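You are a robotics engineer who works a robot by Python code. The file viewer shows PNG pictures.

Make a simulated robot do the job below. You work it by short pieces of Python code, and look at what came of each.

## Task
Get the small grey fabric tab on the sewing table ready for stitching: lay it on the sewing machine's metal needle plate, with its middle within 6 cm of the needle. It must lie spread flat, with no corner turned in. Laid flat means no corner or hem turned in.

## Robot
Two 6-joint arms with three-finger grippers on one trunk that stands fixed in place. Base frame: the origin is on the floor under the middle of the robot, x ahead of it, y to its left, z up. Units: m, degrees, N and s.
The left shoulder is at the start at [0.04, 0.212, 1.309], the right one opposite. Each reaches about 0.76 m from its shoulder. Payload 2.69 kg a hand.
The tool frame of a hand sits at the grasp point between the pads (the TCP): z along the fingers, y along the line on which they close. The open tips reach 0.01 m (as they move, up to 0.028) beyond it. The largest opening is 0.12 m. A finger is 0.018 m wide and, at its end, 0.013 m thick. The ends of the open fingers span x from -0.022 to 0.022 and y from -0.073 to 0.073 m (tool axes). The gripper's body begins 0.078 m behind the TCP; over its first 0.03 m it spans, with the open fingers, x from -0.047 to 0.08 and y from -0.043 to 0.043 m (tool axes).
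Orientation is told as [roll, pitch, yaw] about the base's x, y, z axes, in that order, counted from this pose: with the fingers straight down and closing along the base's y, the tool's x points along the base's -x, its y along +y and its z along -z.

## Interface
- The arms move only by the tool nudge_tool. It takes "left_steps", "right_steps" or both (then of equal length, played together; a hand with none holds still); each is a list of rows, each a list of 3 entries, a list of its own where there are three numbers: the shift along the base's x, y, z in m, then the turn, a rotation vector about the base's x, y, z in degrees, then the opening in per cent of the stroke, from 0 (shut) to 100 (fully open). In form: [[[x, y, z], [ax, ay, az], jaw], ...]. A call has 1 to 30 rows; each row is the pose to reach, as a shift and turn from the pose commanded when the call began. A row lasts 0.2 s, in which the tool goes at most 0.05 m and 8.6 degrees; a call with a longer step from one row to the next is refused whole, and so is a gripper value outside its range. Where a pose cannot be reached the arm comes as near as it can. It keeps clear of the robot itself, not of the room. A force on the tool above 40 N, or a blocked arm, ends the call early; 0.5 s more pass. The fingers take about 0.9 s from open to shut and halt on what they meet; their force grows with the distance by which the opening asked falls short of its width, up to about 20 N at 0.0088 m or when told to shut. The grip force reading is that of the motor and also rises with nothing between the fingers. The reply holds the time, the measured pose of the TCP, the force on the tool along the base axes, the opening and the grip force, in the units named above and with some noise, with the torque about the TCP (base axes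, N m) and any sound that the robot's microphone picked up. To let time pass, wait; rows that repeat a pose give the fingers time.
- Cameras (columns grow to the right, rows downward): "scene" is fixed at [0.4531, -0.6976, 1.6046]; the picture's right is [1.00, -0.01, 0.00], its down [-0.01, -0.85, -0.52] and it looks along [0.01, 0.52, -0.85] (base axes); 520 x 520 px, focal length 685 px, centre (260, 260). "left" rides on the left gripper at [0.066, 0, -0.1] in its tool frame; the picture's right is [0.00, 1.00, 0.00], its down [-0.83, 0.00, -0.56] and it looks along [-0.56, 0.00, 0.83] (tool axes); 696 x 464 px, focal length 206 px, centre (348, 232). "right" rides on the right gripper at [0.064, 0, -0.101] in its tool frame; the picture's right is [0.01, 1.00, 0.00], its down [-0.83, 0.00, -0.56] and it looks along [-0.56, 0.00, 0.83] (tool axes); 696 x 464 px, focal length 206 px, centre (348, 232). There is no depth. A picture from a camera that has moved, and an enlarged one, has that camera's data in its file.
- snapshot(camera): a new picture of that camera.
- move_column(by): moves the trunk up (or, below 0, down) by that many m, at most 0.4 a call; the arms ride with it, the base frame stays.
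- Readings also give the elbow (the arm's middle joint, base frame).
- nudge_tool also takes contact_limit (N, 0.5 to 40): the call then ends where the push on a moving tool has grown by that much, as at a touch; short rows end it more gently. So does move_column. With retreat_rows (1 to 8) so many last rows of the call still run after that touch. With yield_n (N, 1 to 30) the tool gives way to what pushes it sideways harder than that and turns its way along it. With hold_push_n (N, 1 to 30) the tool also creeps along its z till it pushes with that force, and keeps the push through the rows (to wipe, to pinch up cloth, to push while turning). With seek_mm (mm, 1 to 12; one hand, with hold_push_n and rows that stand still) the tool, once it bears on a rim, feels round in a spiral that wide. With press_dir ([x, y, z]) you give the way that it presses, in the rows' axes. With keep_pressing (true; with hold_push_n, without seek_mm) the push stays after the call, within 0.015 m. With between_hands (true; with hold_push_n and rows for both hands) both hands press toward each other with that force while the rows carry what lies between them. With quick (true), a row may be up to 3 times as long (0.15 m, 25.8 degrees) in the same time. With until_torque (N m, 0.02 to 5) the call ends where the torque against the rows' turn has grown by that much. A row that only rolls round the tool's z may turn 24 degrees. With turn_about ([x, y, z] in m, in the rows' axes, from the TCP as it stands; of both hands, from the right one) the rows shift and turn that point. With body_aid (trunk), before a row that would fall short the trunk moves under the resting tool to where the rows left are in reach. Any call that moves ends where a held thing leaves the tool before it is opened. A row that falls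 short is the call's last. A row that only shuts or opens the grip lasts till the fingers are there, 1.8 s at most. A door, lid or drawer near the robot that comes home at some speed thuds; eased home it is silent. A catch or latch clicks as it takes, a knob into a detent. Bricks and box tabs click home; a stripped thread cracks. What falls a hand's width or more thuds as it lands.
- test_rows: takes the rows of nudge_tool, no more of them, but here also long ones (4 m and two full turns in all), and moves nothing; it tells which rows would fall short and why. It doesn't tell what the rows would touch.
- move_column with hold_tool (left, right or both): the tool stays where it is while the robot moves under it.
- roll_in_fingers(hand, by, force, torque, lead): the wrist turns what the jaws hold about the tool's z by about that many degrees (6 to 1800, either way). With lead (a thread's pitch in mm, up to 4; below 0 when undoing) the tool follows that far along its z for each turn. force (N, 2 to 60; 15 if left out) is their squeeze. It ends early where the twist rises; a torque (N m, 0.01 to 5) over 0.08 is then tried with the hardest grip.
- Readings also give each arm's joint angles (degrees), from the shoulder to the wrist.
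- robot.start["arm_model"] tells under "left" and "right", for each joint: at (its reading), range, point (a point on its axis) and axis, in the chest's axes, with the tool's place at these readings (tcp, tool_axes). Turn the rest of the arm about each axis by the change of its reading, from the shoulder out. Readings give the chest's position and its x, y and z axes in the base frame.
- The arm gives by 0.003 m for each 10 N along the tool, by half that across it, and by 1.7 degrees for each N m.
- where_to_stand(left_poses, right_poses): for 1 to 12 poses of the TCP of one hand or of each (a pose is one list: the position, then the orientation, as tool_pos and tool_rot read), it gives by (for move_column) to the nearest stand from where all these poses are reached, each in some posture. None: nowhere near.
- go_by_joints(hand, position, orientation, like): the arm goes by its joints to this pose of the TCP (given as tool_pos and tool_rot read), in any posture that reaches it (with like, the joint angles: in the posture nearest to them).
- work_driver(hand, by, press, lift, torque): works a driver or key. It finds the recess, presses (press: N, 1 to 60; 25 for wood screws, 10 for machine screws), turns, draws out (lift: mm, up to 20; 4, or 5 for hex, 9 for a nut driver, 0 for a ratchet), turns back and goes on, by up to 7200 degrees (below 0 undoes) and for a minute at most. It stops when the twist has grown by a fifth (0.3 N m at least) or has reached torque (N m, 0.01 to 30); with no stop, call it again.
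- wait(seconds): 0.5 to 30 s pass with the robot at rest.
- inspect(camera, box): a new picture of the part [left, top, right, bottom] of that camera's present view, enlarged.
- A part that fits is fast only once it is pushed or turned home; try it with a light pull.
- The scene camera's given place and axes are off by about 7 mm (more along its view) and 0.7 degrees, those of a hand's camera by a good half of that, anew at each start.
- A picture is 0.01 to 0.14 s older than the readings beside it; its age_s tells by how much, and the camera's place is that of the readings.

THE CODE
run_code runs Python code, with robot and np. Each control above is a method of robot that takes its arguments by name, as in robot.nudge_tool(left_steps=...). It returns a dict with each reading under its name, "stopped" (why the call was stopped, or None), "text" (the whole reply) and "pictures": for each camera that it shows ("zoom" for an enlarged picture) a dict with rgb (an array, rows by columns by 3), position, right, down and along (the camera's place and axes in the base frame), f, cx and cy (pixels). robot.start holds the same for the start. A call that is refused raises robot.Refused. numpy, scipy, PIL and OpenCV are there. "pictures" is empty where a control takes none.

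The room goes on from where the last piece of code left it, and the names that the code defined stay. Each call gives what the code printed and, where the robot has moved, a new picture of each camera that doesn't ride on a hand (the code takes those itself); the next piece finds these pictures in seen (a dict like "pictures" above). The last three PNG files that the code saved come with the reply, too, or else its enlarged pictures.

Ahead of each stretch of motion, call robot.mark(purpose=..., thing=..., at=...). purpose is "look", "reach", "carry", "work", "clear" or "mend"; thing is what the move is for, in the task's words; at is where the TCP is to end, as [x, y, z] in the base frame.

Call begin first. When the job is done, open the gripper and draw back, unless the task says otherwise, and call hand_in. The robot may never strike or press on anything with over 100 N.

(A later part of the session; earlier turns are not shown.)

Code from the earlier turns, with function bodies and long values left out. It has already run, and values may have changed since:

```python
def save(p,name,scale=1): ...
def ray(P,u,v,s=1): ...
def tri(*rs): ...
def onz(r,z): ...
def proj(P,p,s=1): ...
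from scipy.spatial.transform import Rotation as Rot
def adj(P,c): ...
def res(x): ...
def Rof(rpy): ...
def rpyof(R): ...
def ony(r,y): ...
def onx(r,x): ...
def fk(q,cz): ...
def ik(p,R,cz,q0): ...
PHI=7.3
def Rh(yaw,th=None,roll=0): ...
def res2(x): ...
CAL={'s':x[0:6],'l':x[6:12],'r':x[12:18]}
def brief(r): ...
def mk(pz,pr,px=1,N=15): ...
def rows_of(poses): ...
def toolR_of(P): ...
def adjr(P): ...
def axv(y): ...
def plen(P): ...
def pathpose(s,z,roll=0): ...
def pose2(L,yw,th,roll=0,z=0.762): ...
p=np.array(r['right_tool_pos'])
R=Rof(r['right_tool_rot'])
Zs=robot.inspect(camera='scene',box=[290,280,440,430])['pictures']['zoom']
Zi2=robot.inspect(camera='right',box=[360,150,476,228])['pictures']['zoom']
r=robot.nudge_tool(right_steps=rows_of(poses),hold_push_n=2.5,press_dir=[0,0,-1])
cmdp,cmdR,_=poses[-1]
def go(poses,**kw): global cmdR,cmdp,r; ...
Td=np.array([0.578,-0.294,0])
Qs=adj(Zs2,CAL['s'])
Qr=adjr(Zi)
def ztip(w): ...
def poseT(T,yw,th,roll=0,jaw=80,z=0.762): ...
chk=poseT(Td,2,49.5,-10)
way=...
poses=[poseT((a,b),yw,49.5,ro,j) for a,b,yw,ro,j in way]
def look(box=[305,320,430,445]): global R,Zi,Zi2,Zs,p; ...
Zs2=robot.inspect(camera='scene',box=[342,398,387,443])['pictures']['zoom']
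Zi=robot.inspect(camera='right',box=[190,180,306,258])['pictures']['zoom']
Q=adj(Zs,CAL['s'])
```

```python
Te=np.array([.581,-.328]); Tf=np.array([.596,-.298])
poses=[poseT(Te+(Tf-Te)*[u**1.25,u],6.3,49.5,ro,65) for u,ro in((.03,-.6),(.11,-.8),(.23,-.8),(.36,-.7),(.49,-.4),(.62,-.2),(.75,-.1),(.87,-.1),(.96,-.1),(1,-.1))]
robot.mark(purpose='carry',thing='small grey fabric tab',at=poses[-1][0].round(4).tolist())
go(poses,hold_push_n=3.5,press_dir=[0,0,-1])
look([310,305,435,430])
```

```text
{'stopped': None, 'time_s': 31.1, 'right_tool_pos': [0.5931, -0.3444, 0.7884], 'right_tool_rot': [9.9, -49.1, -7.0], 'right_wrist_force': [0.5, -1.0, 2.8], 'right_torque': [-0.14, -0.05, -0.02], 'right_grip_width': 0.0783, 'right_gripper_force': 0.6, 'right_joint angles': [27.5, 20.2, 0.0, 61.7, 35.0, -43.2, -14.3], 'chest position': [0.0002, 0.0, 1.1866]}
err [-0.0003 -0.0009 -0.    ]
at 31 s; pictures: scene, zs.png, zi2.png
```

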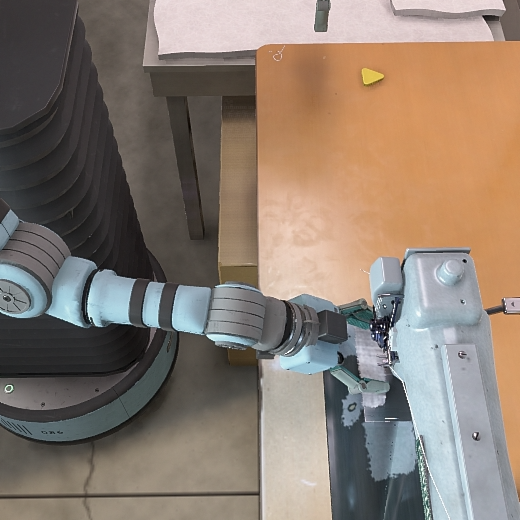

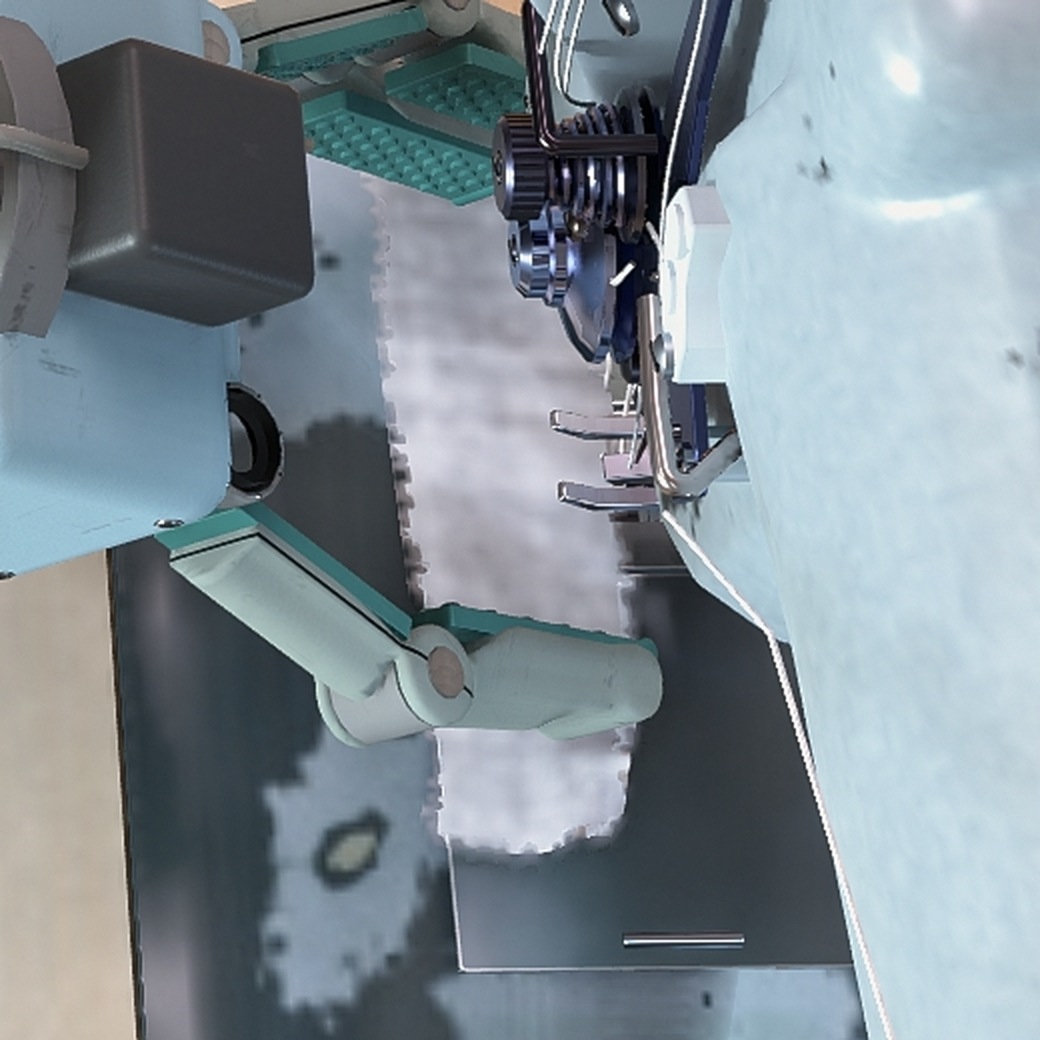

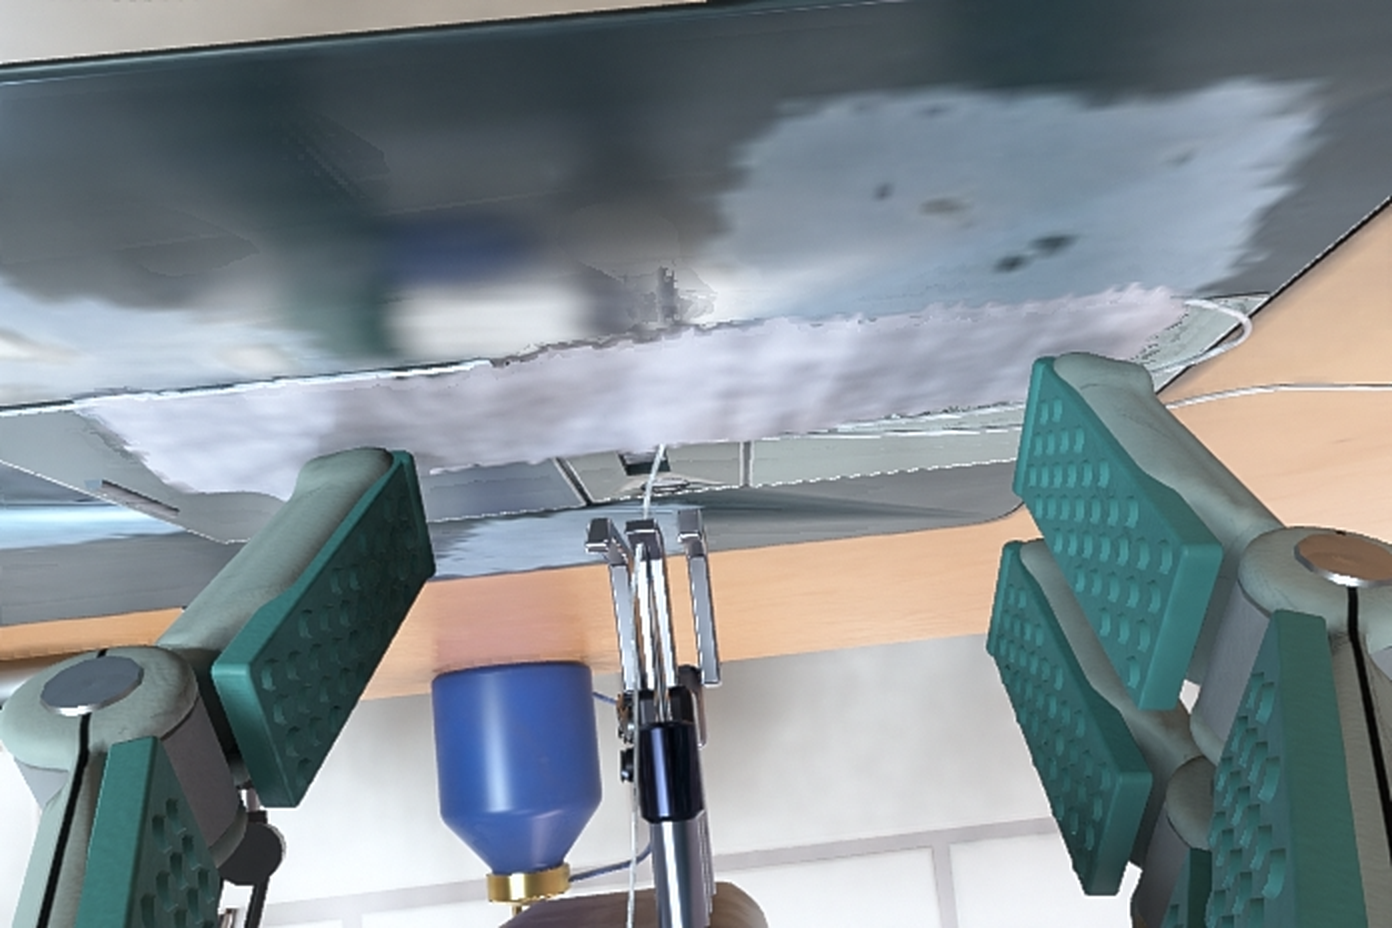

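```python
Zs2=robot.inspect(camera='scene',box=[352,378,397,423])['pictures']['zoom']; save(Zs2,'zs.png',2)
Zi=robot.inspect(camera='right',box=[190,180,306,258])['pictures']['zoom']; save(Zi,'zi.png',2)
print(p+R@[.009,-.0405,.0234],p+R@[.022,.042,.0234])
```

```text
[ 0.60539694 -0.38205307  0.76194548] [ 0.59621204 -0.29904345  0.76140633]
at 31 s; pictures: zs.png, zi.png
```

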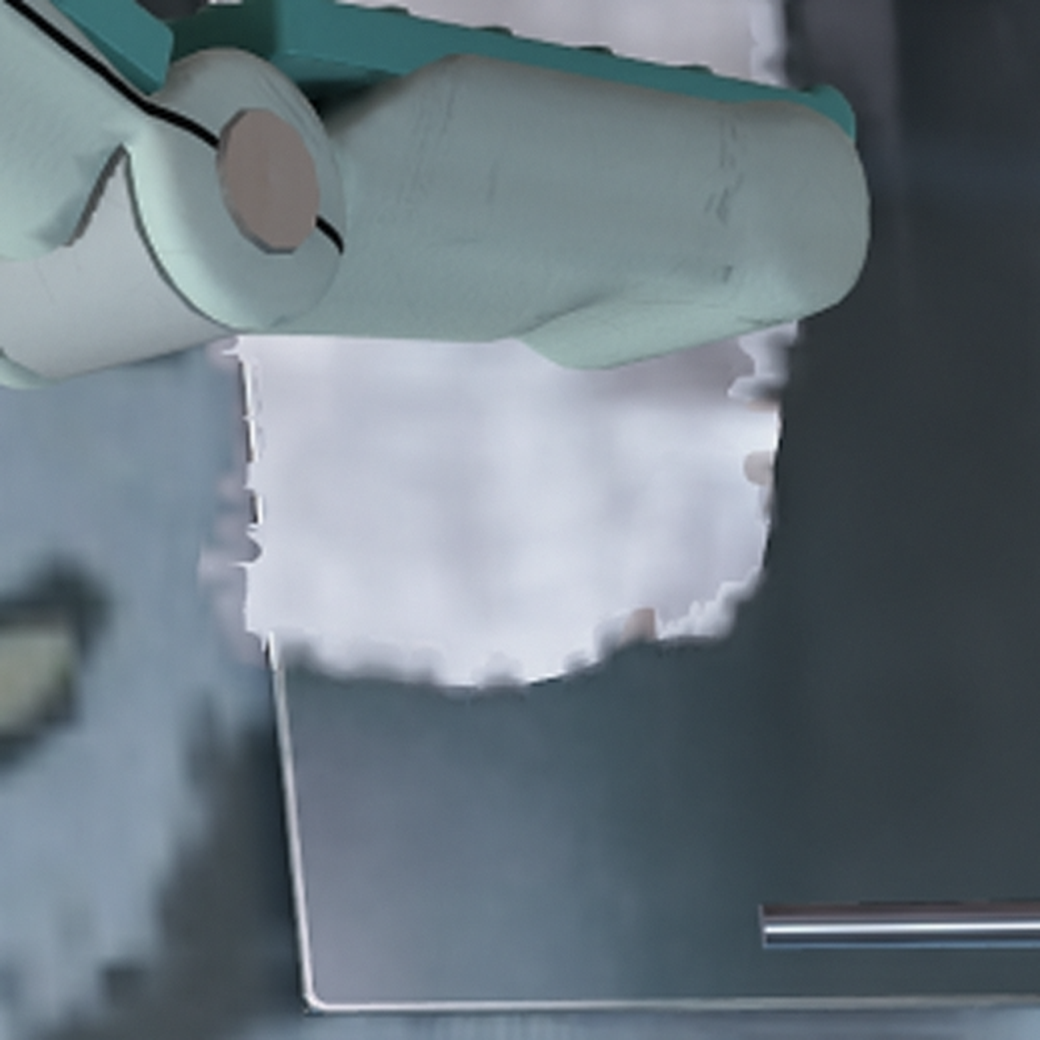

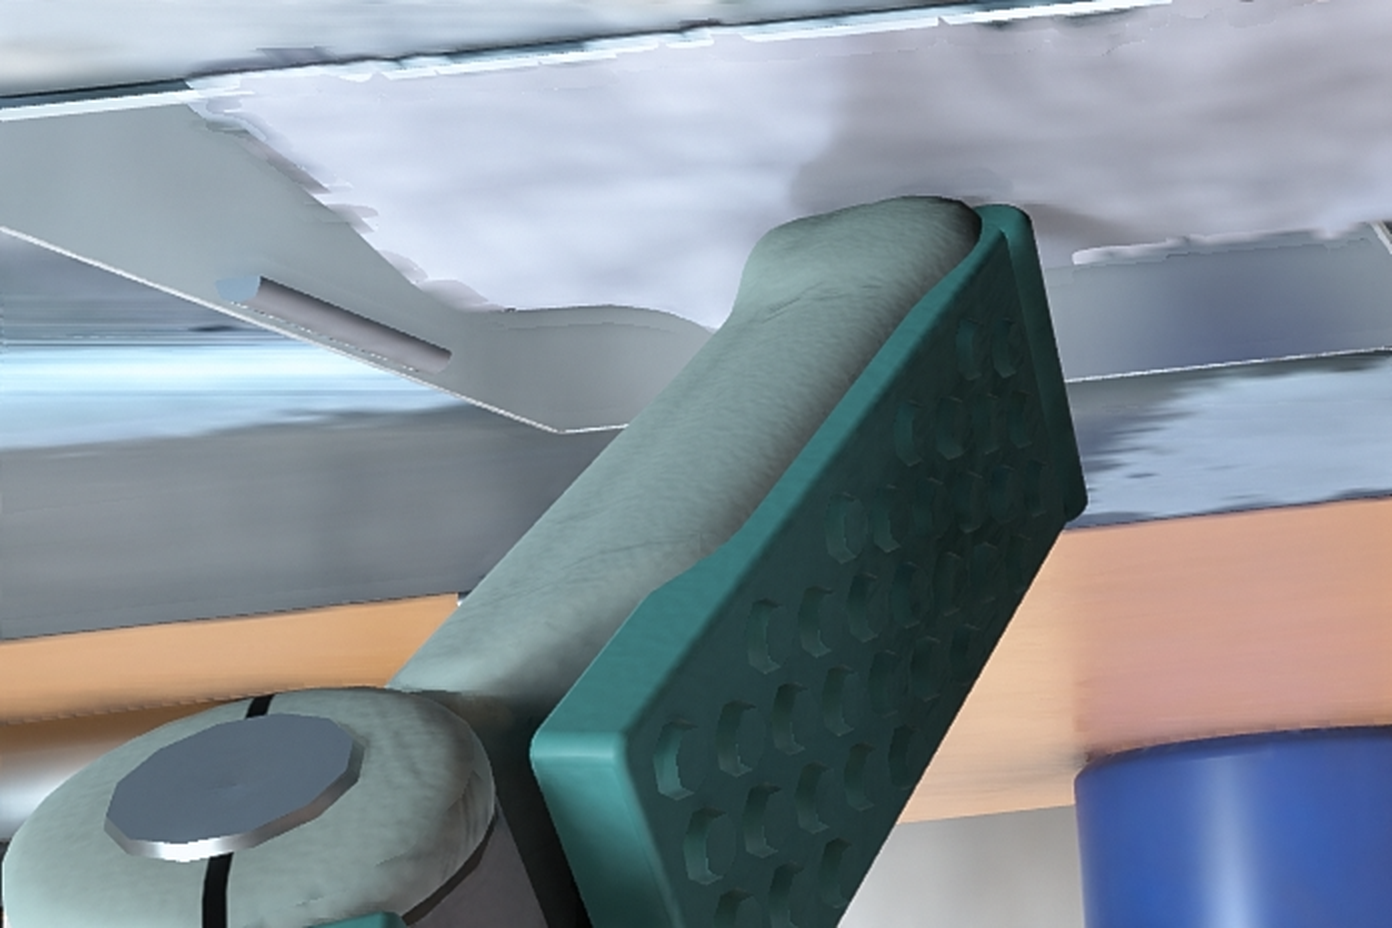

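```python
Qs=adj(Zs2,CAL['s']); Qr=adjr(Zi)
print(tri(ray(Qs,635,622,2),ray(Qr,470,300,2)), tri(ray(Qs,775,430,2),ray(Qr,760,335,2)), onz(ray(Qs,745,625,2),.7615))
poses=[poseT(Tf,6.3,49.5,ro,j) for ro,j in((-2,65),(-4.5,65),(-6.5,68),(-7.5,72),(-7.5,76),(-7.5,80))]
robot.mark(purpose='mend',thing='creased corner of the small grey fabric tab',at=poseT(Tf,6.3,49.5,0,80)[0].round(4).tolist())
go(poses,hold_push_n=3,press_dir=[0,0,-1])
look([310,305,435,430])
Zs2=robot.inspect(camera='scene',box=[352,378,397,423])['pictures']['zoom']; save(Zs2,'zs2.png',2)
```

```text
(array([ 0.6032, -0.4085,  0.7652]), [0.0003, 0.0003]) (array([ 0.612 , -0.3977,  0.766 ]), [0.0002, 0.0002]) [ 0.61012411 -0.40715182  0.7615    ]
{'stopped': None, 'time_s': 32.8, 'right_tool_pos': [0.5977, -0.3481, 0.7917], 'right_tool_rot': [-2.2, -50.0, 3.0], 'right_wrist_force': [0.2, -0.1, 3.1], 'right_torque': [0.18, -0.01, -0.01], 'right_grip_width': 0.0962, 'right_gripper_force': 0.1, 'right_joint angles': [27.5, 18.6, 0.0, 62.9, 26.2, -42.5, -14.5], 'chest position': [-0.0, 0.0003, 1.1866]}
err [ 0.0004  0.     -0.0007]
at 33 s; pictures: scene, zs.png, zi2.png, zs2.png
```

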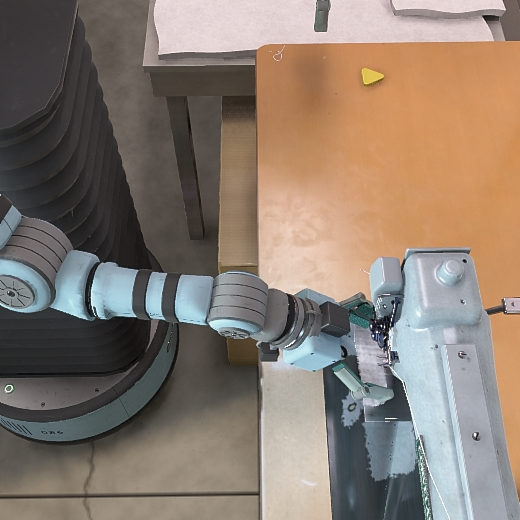

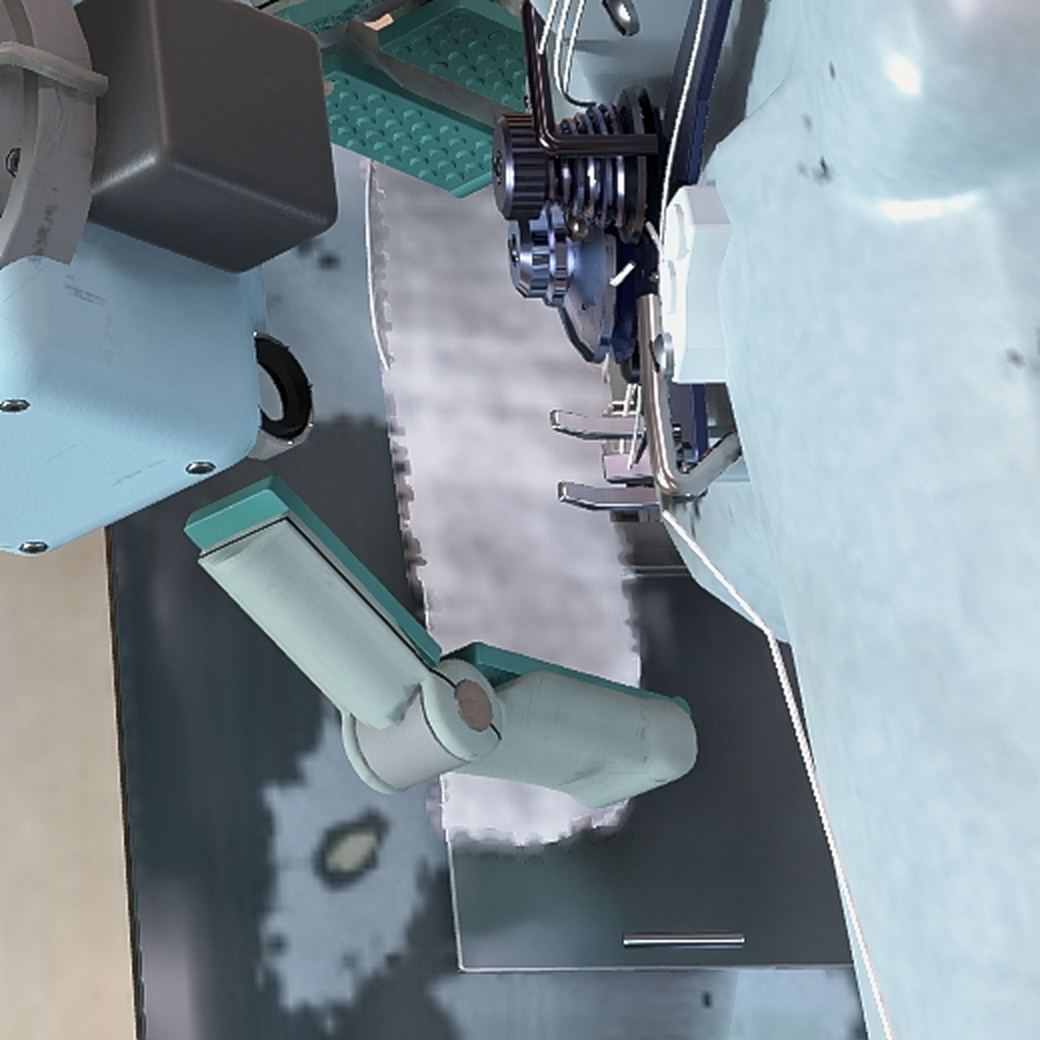

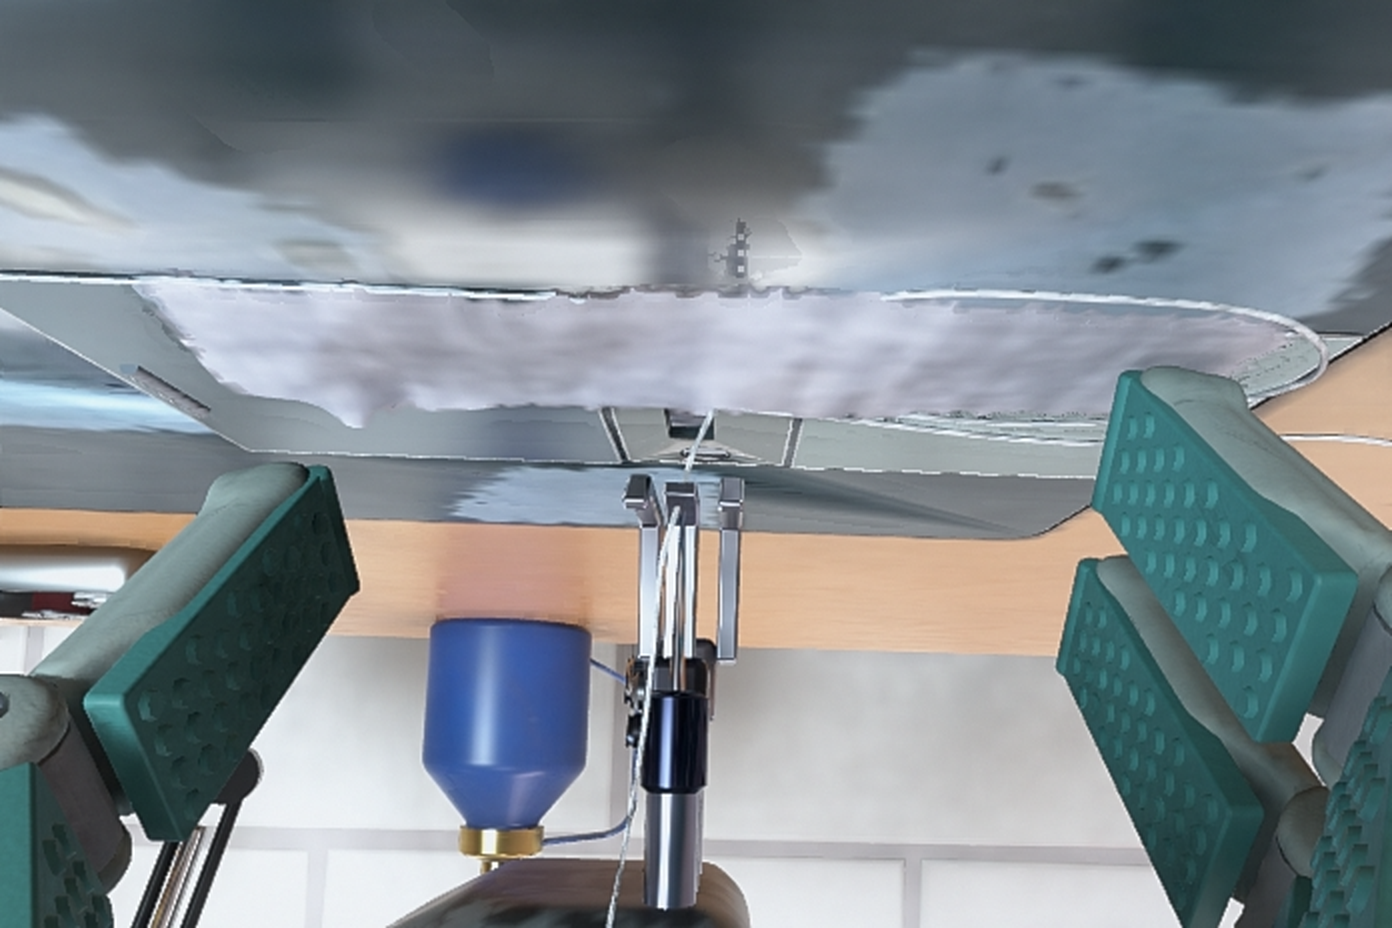

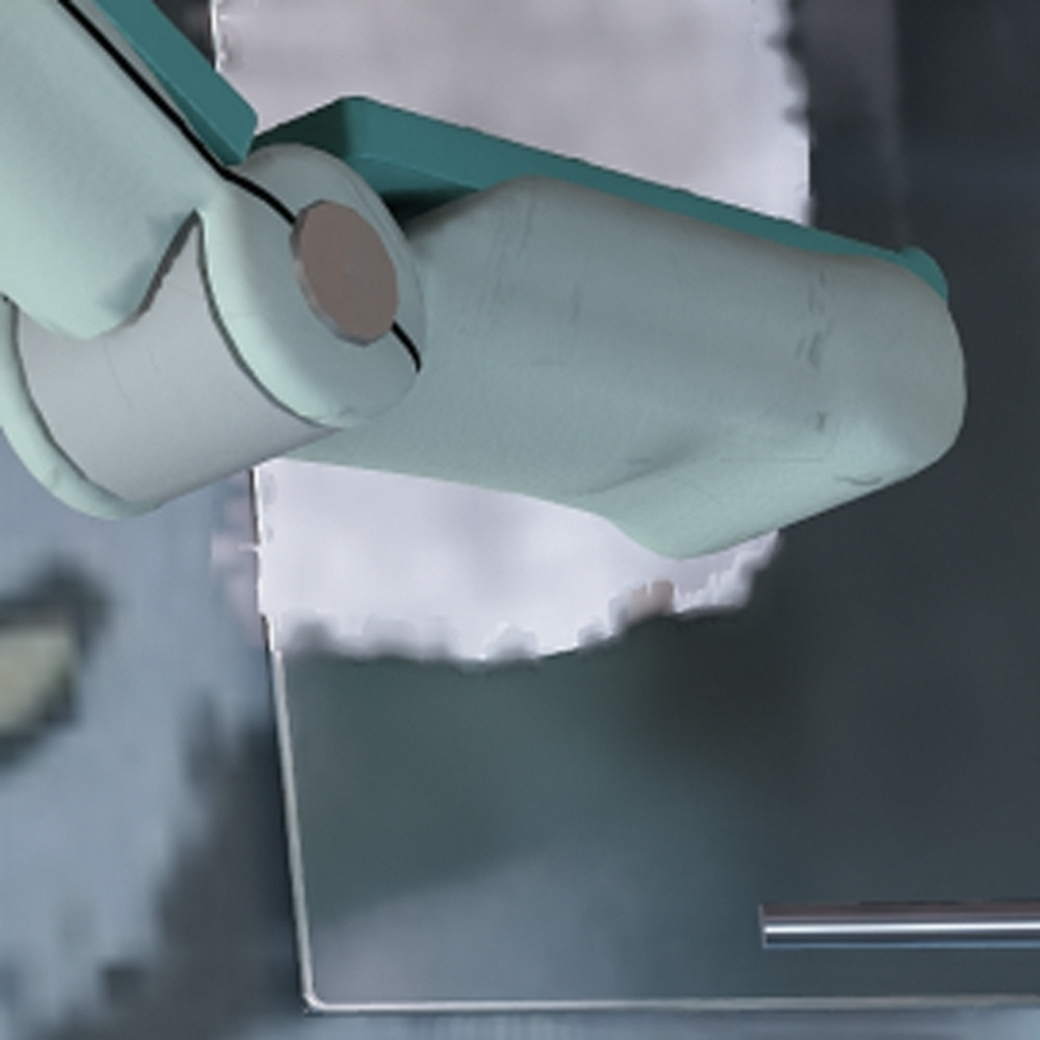

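```python
Zb4=robot.inspect(camera='right',box=[205,160,321,238])['pictures']['zoom']
poses=[poseT(Tf+[0,dy],yw,49.5,ro,80) for dy,yw,ro in((0.0003,7.3,-6),(.0008,8,-4),(.001,8,-2.5),(.001,8,-1.2),(.001,8,-.3),(.001,8,.3),(.001,8,.3),(.001,8,.3),(.001,8,.3))]
go(poses,hold_push_n=6,press_dir=[0,0,-1])
Zb5=robot.inspect(camera='right',box=[205,170,321,248])['pictures']['zoom']
Zs2=robot.inspect(camera='scene',box=[352,378,397,423])['pictures']['zoom']; save(Zs2,'zs2.png',2)
save(Zb4,'b4.png',2); save(Zb5,'b5.png',2)
```

```text
{'stopped': None, 'time_s': 34.7, 'right_tool_pos': [0.5998, -0.3506, 0.786], 'right_tool_rot': [8.1, -49.1, -2.8], 'right_wrist_force': [0.3, 0.2, 4.2], 'right_torque': [-0.24, -0.04, -0.05], 'right_grip_width': 0.0962, 'right_gripper_force': 0.9, 'right_joint angles': [30.6, 21.0, 0.0, 55.1, 40.6, -42.0, -23.3], 'chest position': [-0.0003, 0.0005, 1.1866]}
at 35 s; pictures: scene, zs2.png, b4.png, b5.png
```

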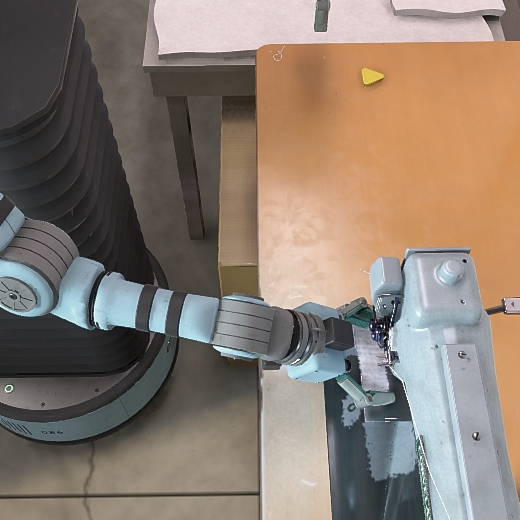

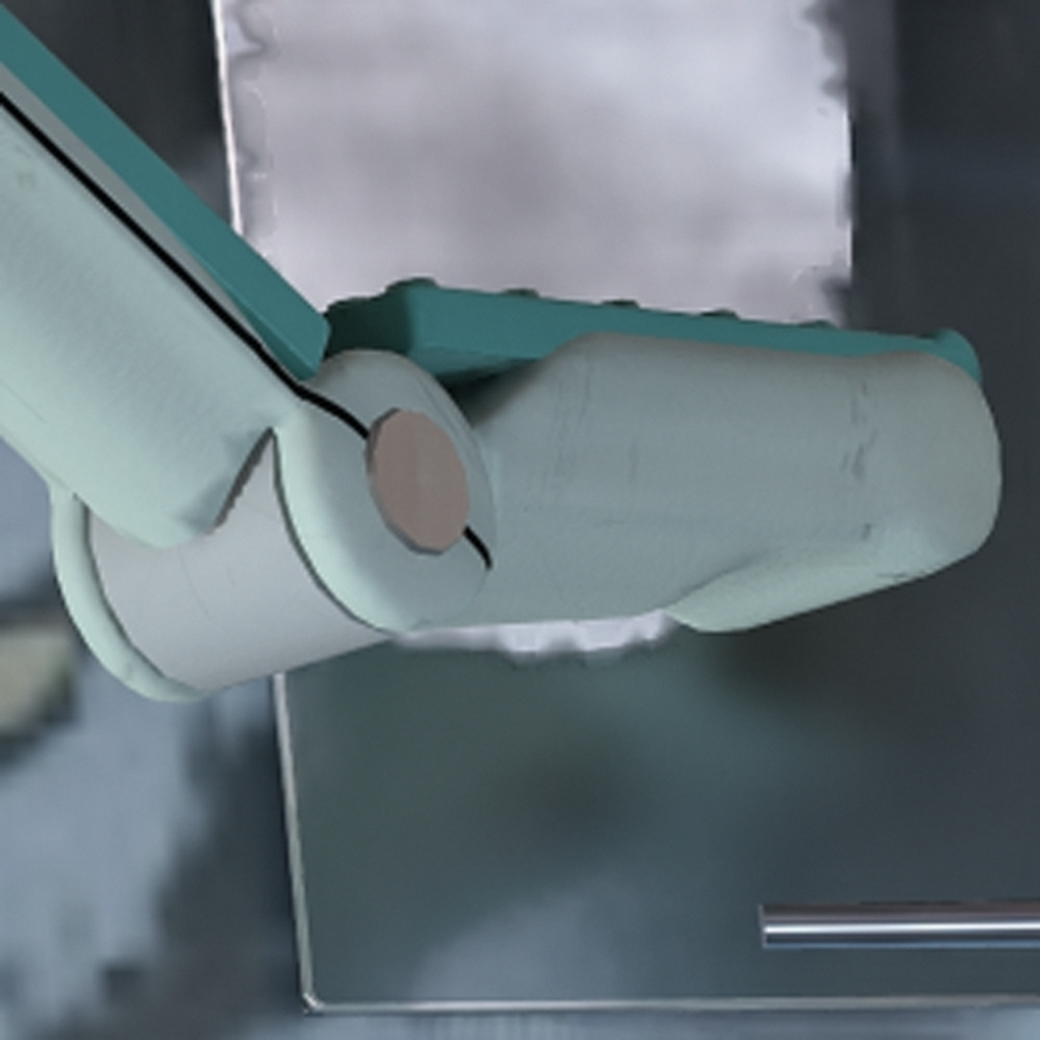

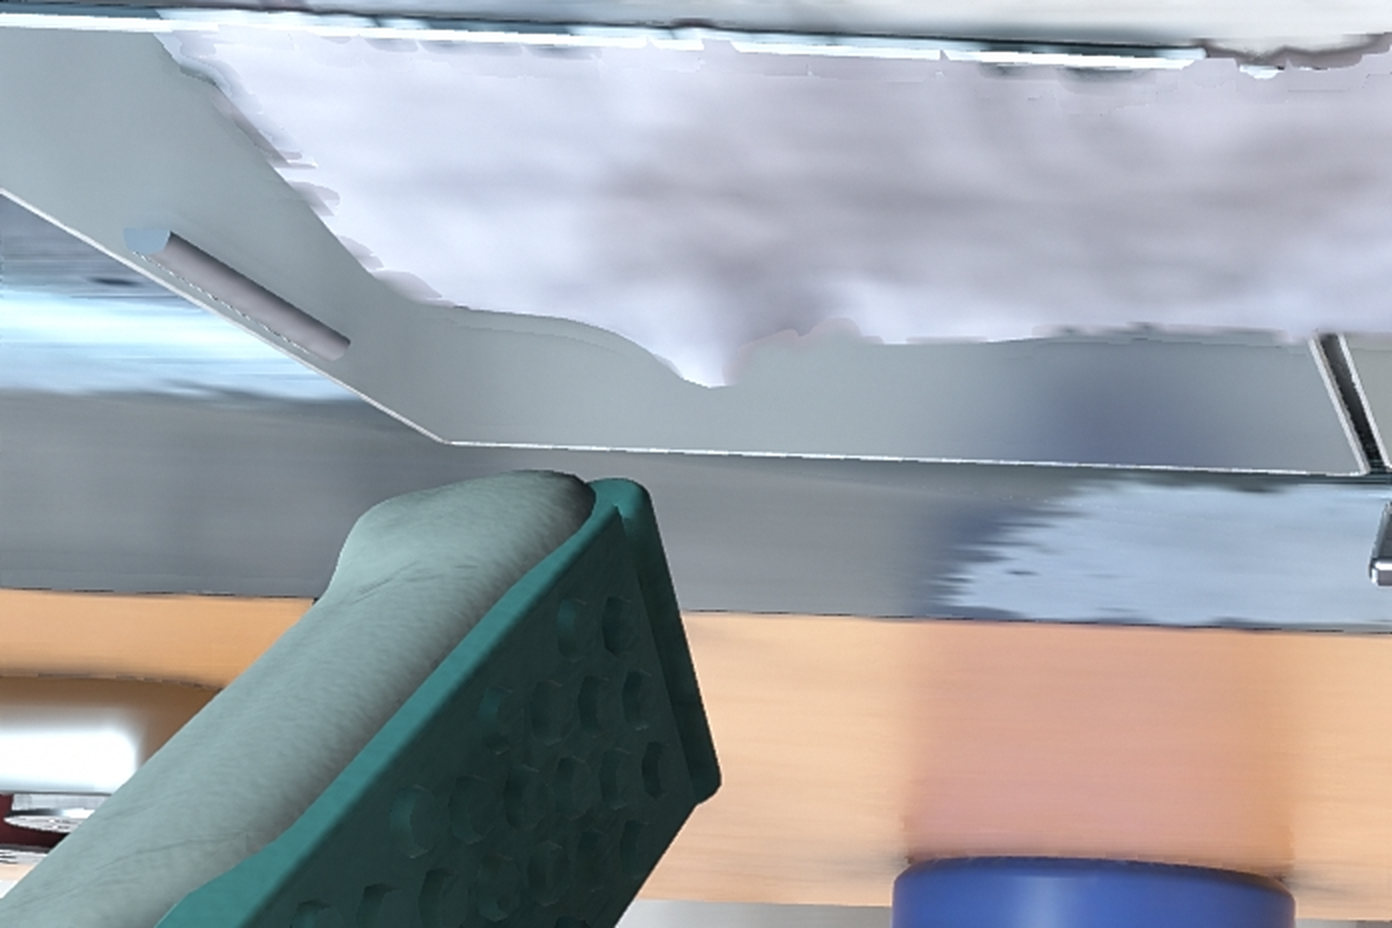

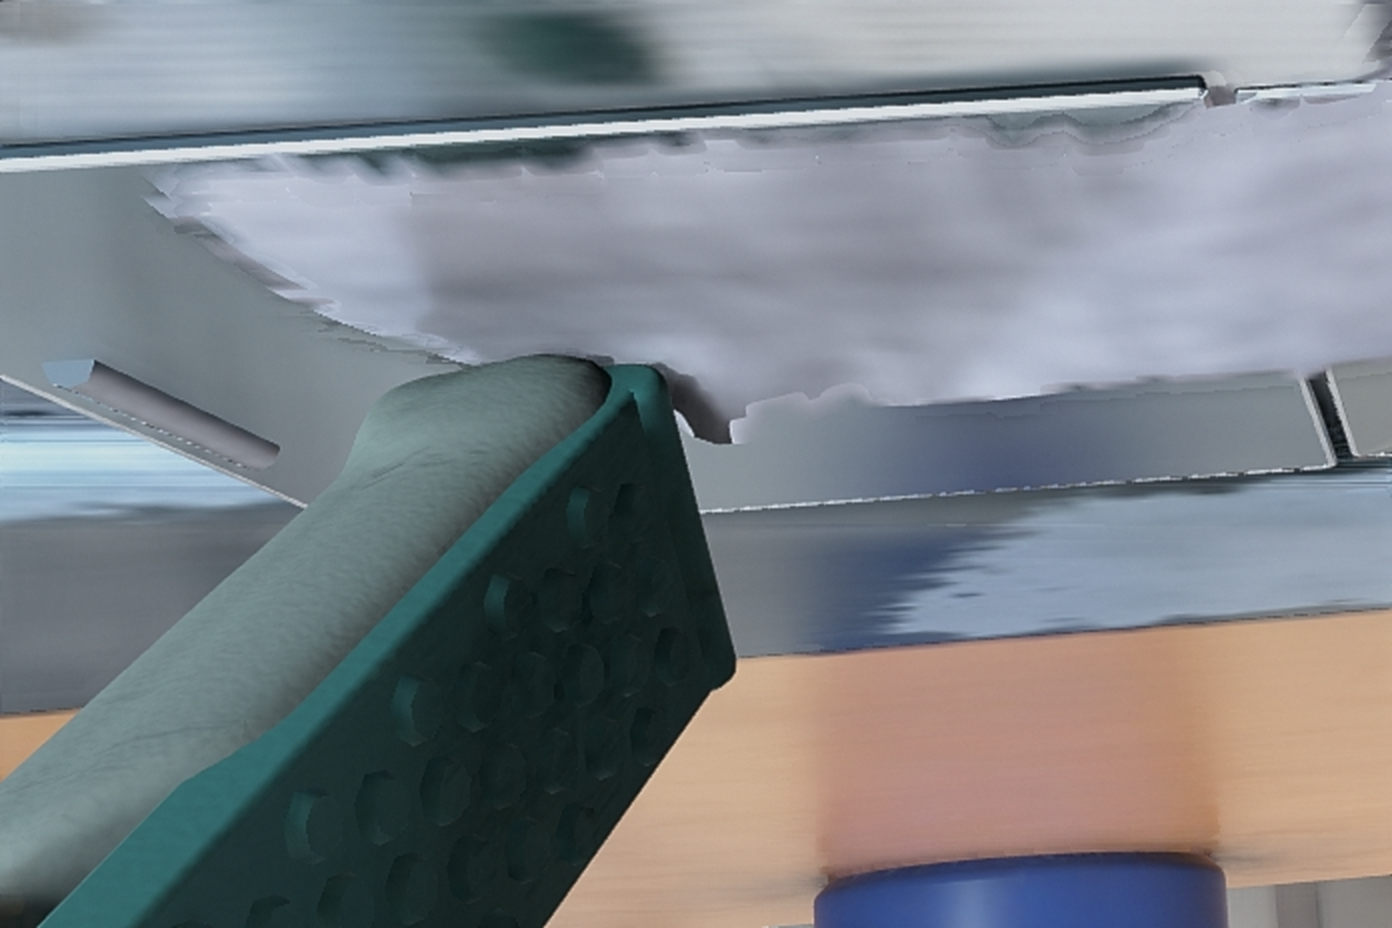

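```python
Tg=Tf+[0,.001]
poses=[poseT(Tg,8,49.5,ro,j) for ro,j in((-1.5,80),(-4,80),(-6,77),(-6.5,74))]
go(poses,hold_push_n=3,press_dir=[0,0,-1])
Zb6=robot.inspect(camera='right',box=[205,160,321,238])['pictures']['zoom']; save(Zb6,'b6.png',2)
look([310,305,435,430])
print(p+R@[.009,-.0459,ztip(.0888)])
```

```text
{'stopped': None, 'time_s': 36.0, 'right_tool_pos': [0.5976, -0.3435, 0.7918], 'right_tool_rot': [0.2, -50.1, 2.6], 'right_wrist_force': [0.6, 0.5, 6.2], 'right_torque': [0.29, -0.02, -0.04], 'right_grip_width': 0.0901, 'right_gripper_force': 0.7, 'right_joint angles': [27.9, 19.1, 0.0, 61.9, 30.3, -42.6, -17.4], 'chest position': [-0.0002, 0.0002, 1.1867]}
err [ 0.0007  0.0008 -0.0005]
[ 0.61010249 -0.38880602  0.77134399]
at 36 s; pictures: scene, b6.png, zs.png, zi2.png
```

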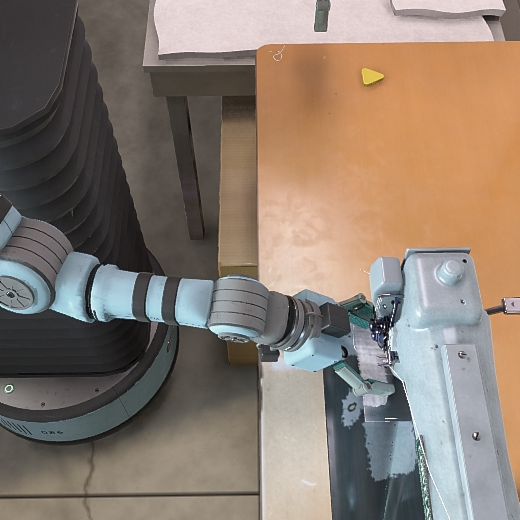

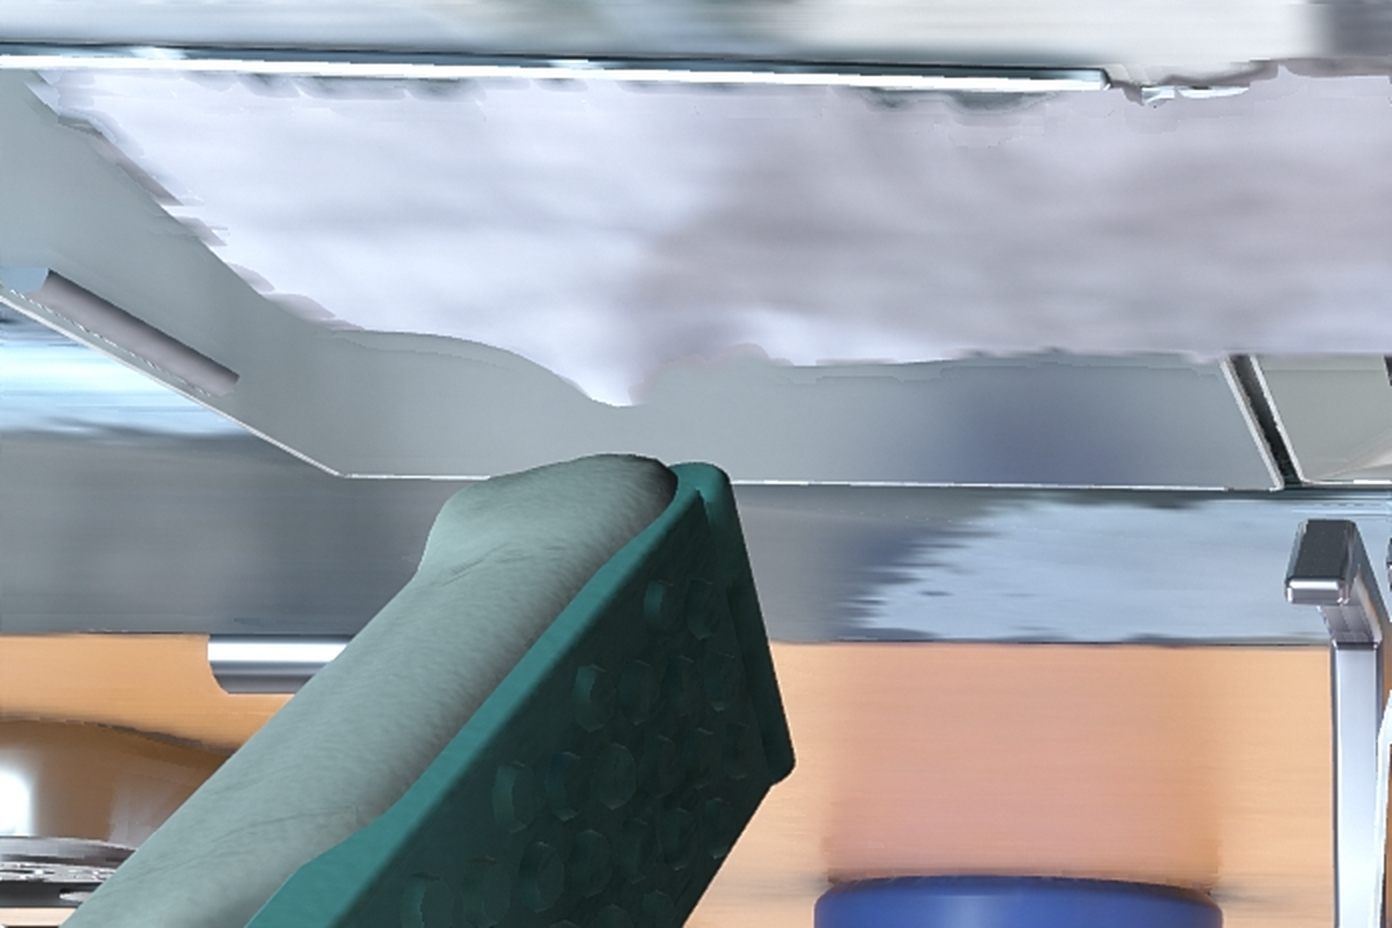

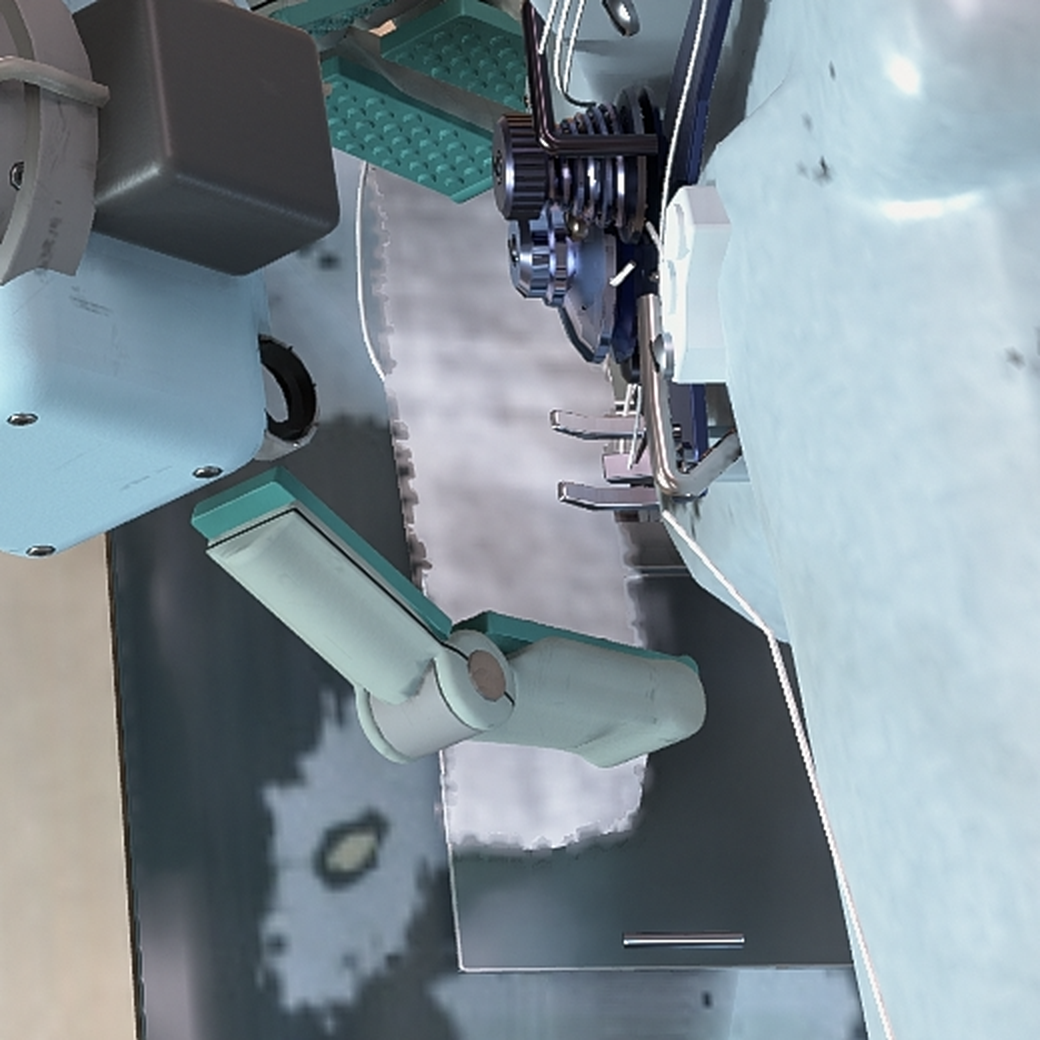

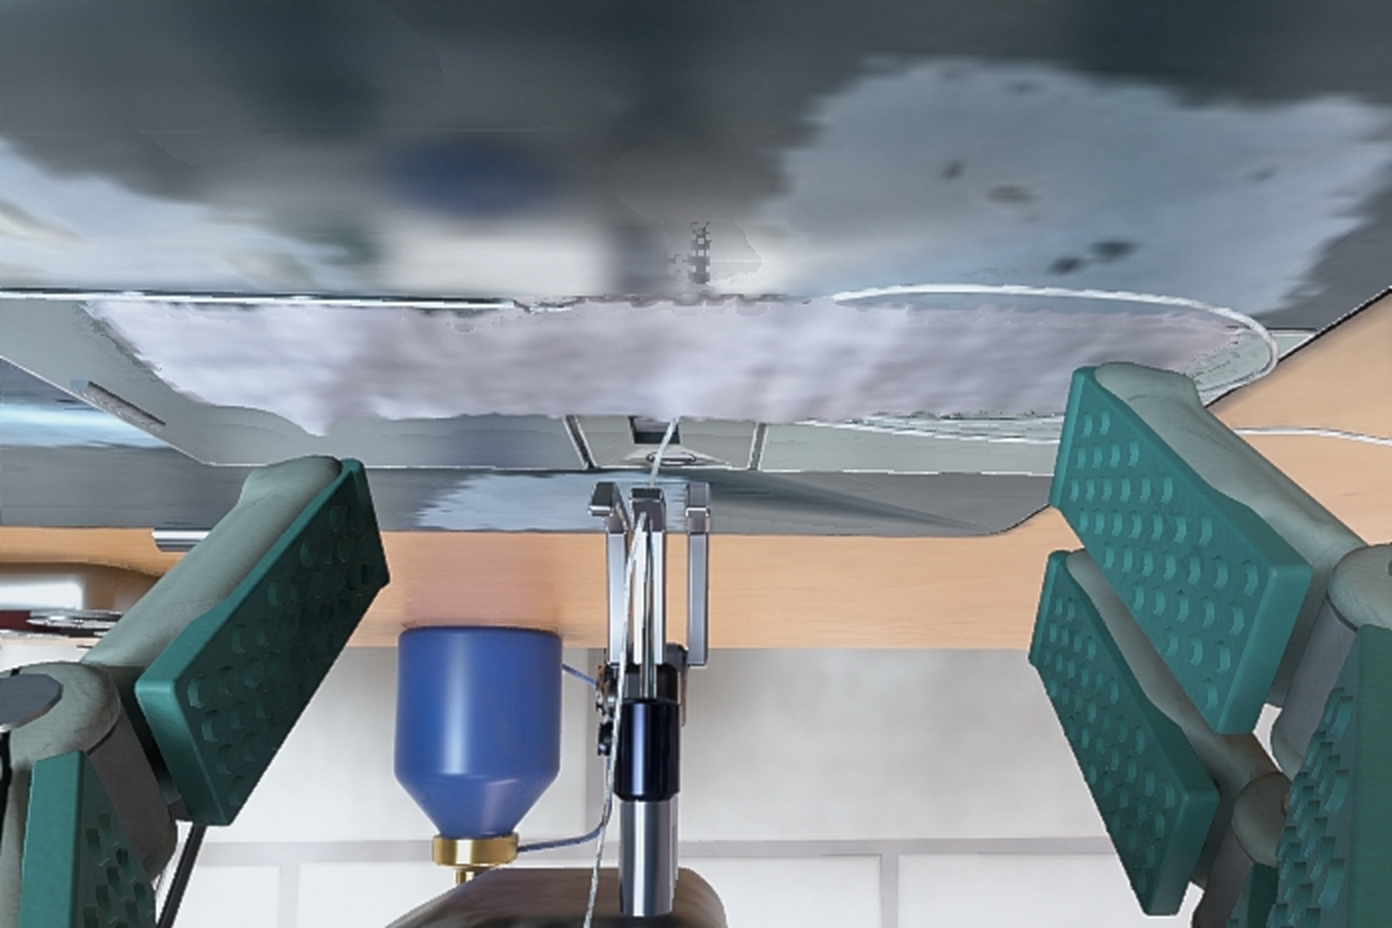

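```python
Th=np.array([.601,-.299])
zc=0.762+(p-cmdp)[2]; print(zc)
poses=[poseT(Tg,8,49.5,-5,74,z=.765),poseT(Tg+(Th-Tg)*.5,8,49.5,-3,74,z=.767),poseT(Th,8,49.5,-1.3,74,z=.767),poseT(Th,8,49.5,-.3,74,z=.7655),poseT(Th,8,49.5,-.3,74,z=.764)]
robot.mark(purpose='mend',thing='creased corner of the small grey fabric tab',at=poseT(Th,8,49.5,0,74)[0].round(4).tolist())
go(poses)
go([poses[-1]]*6,hold_push_n=7,press_dir=[0,0,-1])
Zb6=robot.inspect(camera='right',box=[205,170,321,248])['pictures']['zoom']; save(Zb6,'b6.png',2)
look([310,305,435,430])
print(p+R@[.009,-.0459,ztip(.0888)])
```

```text
0.7614644617553891
{'stopped': None, 'time_s': 37.3, 'right_tool_pos': [0.6027, -0.3488, 0.7871], 'right_tool_rot': [8.1, -49.1, -3.5], 'right_wrist_force': [-0.1, -1.2, 4.8], 'right_torque': [-0.03, -0.02, 0.0], 'right_grip_width': 0.0897, 'right_gripper_force': 0.4, 'right_joint angles': [31.1, 20.5, 0.0, 54.9, 39.4, -42.0, -22.2], 'chest position': [-0.0001, 0.0003, 1.1867]}
{'stopped': None, 'time_s': 38.7, 'right_tool_pos': [0.6023, -0.3484, 0.7875], 'right_tool_rot': [8.6, -49.3, -3.7], 'right_wrist_force': [0.4, -0.6, 7.1], 'right_torque': [0.02, -0.03, 0.01], 'right_grip_width': 0.0862, 'right_gripper_force': 1.0, 'right_joint angles': [30.9, 20.6, 0.0, 55.2, 39.7, -41.9, -22.2], 'chest position': [-0.0001, 0.0003, 1.1866]}
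err [ 0.      0.0008 -0.0016]
[ 0.61459348 -0.39153194  0.76268262]
at 39 s; pictures: scene, b6.png, zs.png, zi2.png
```

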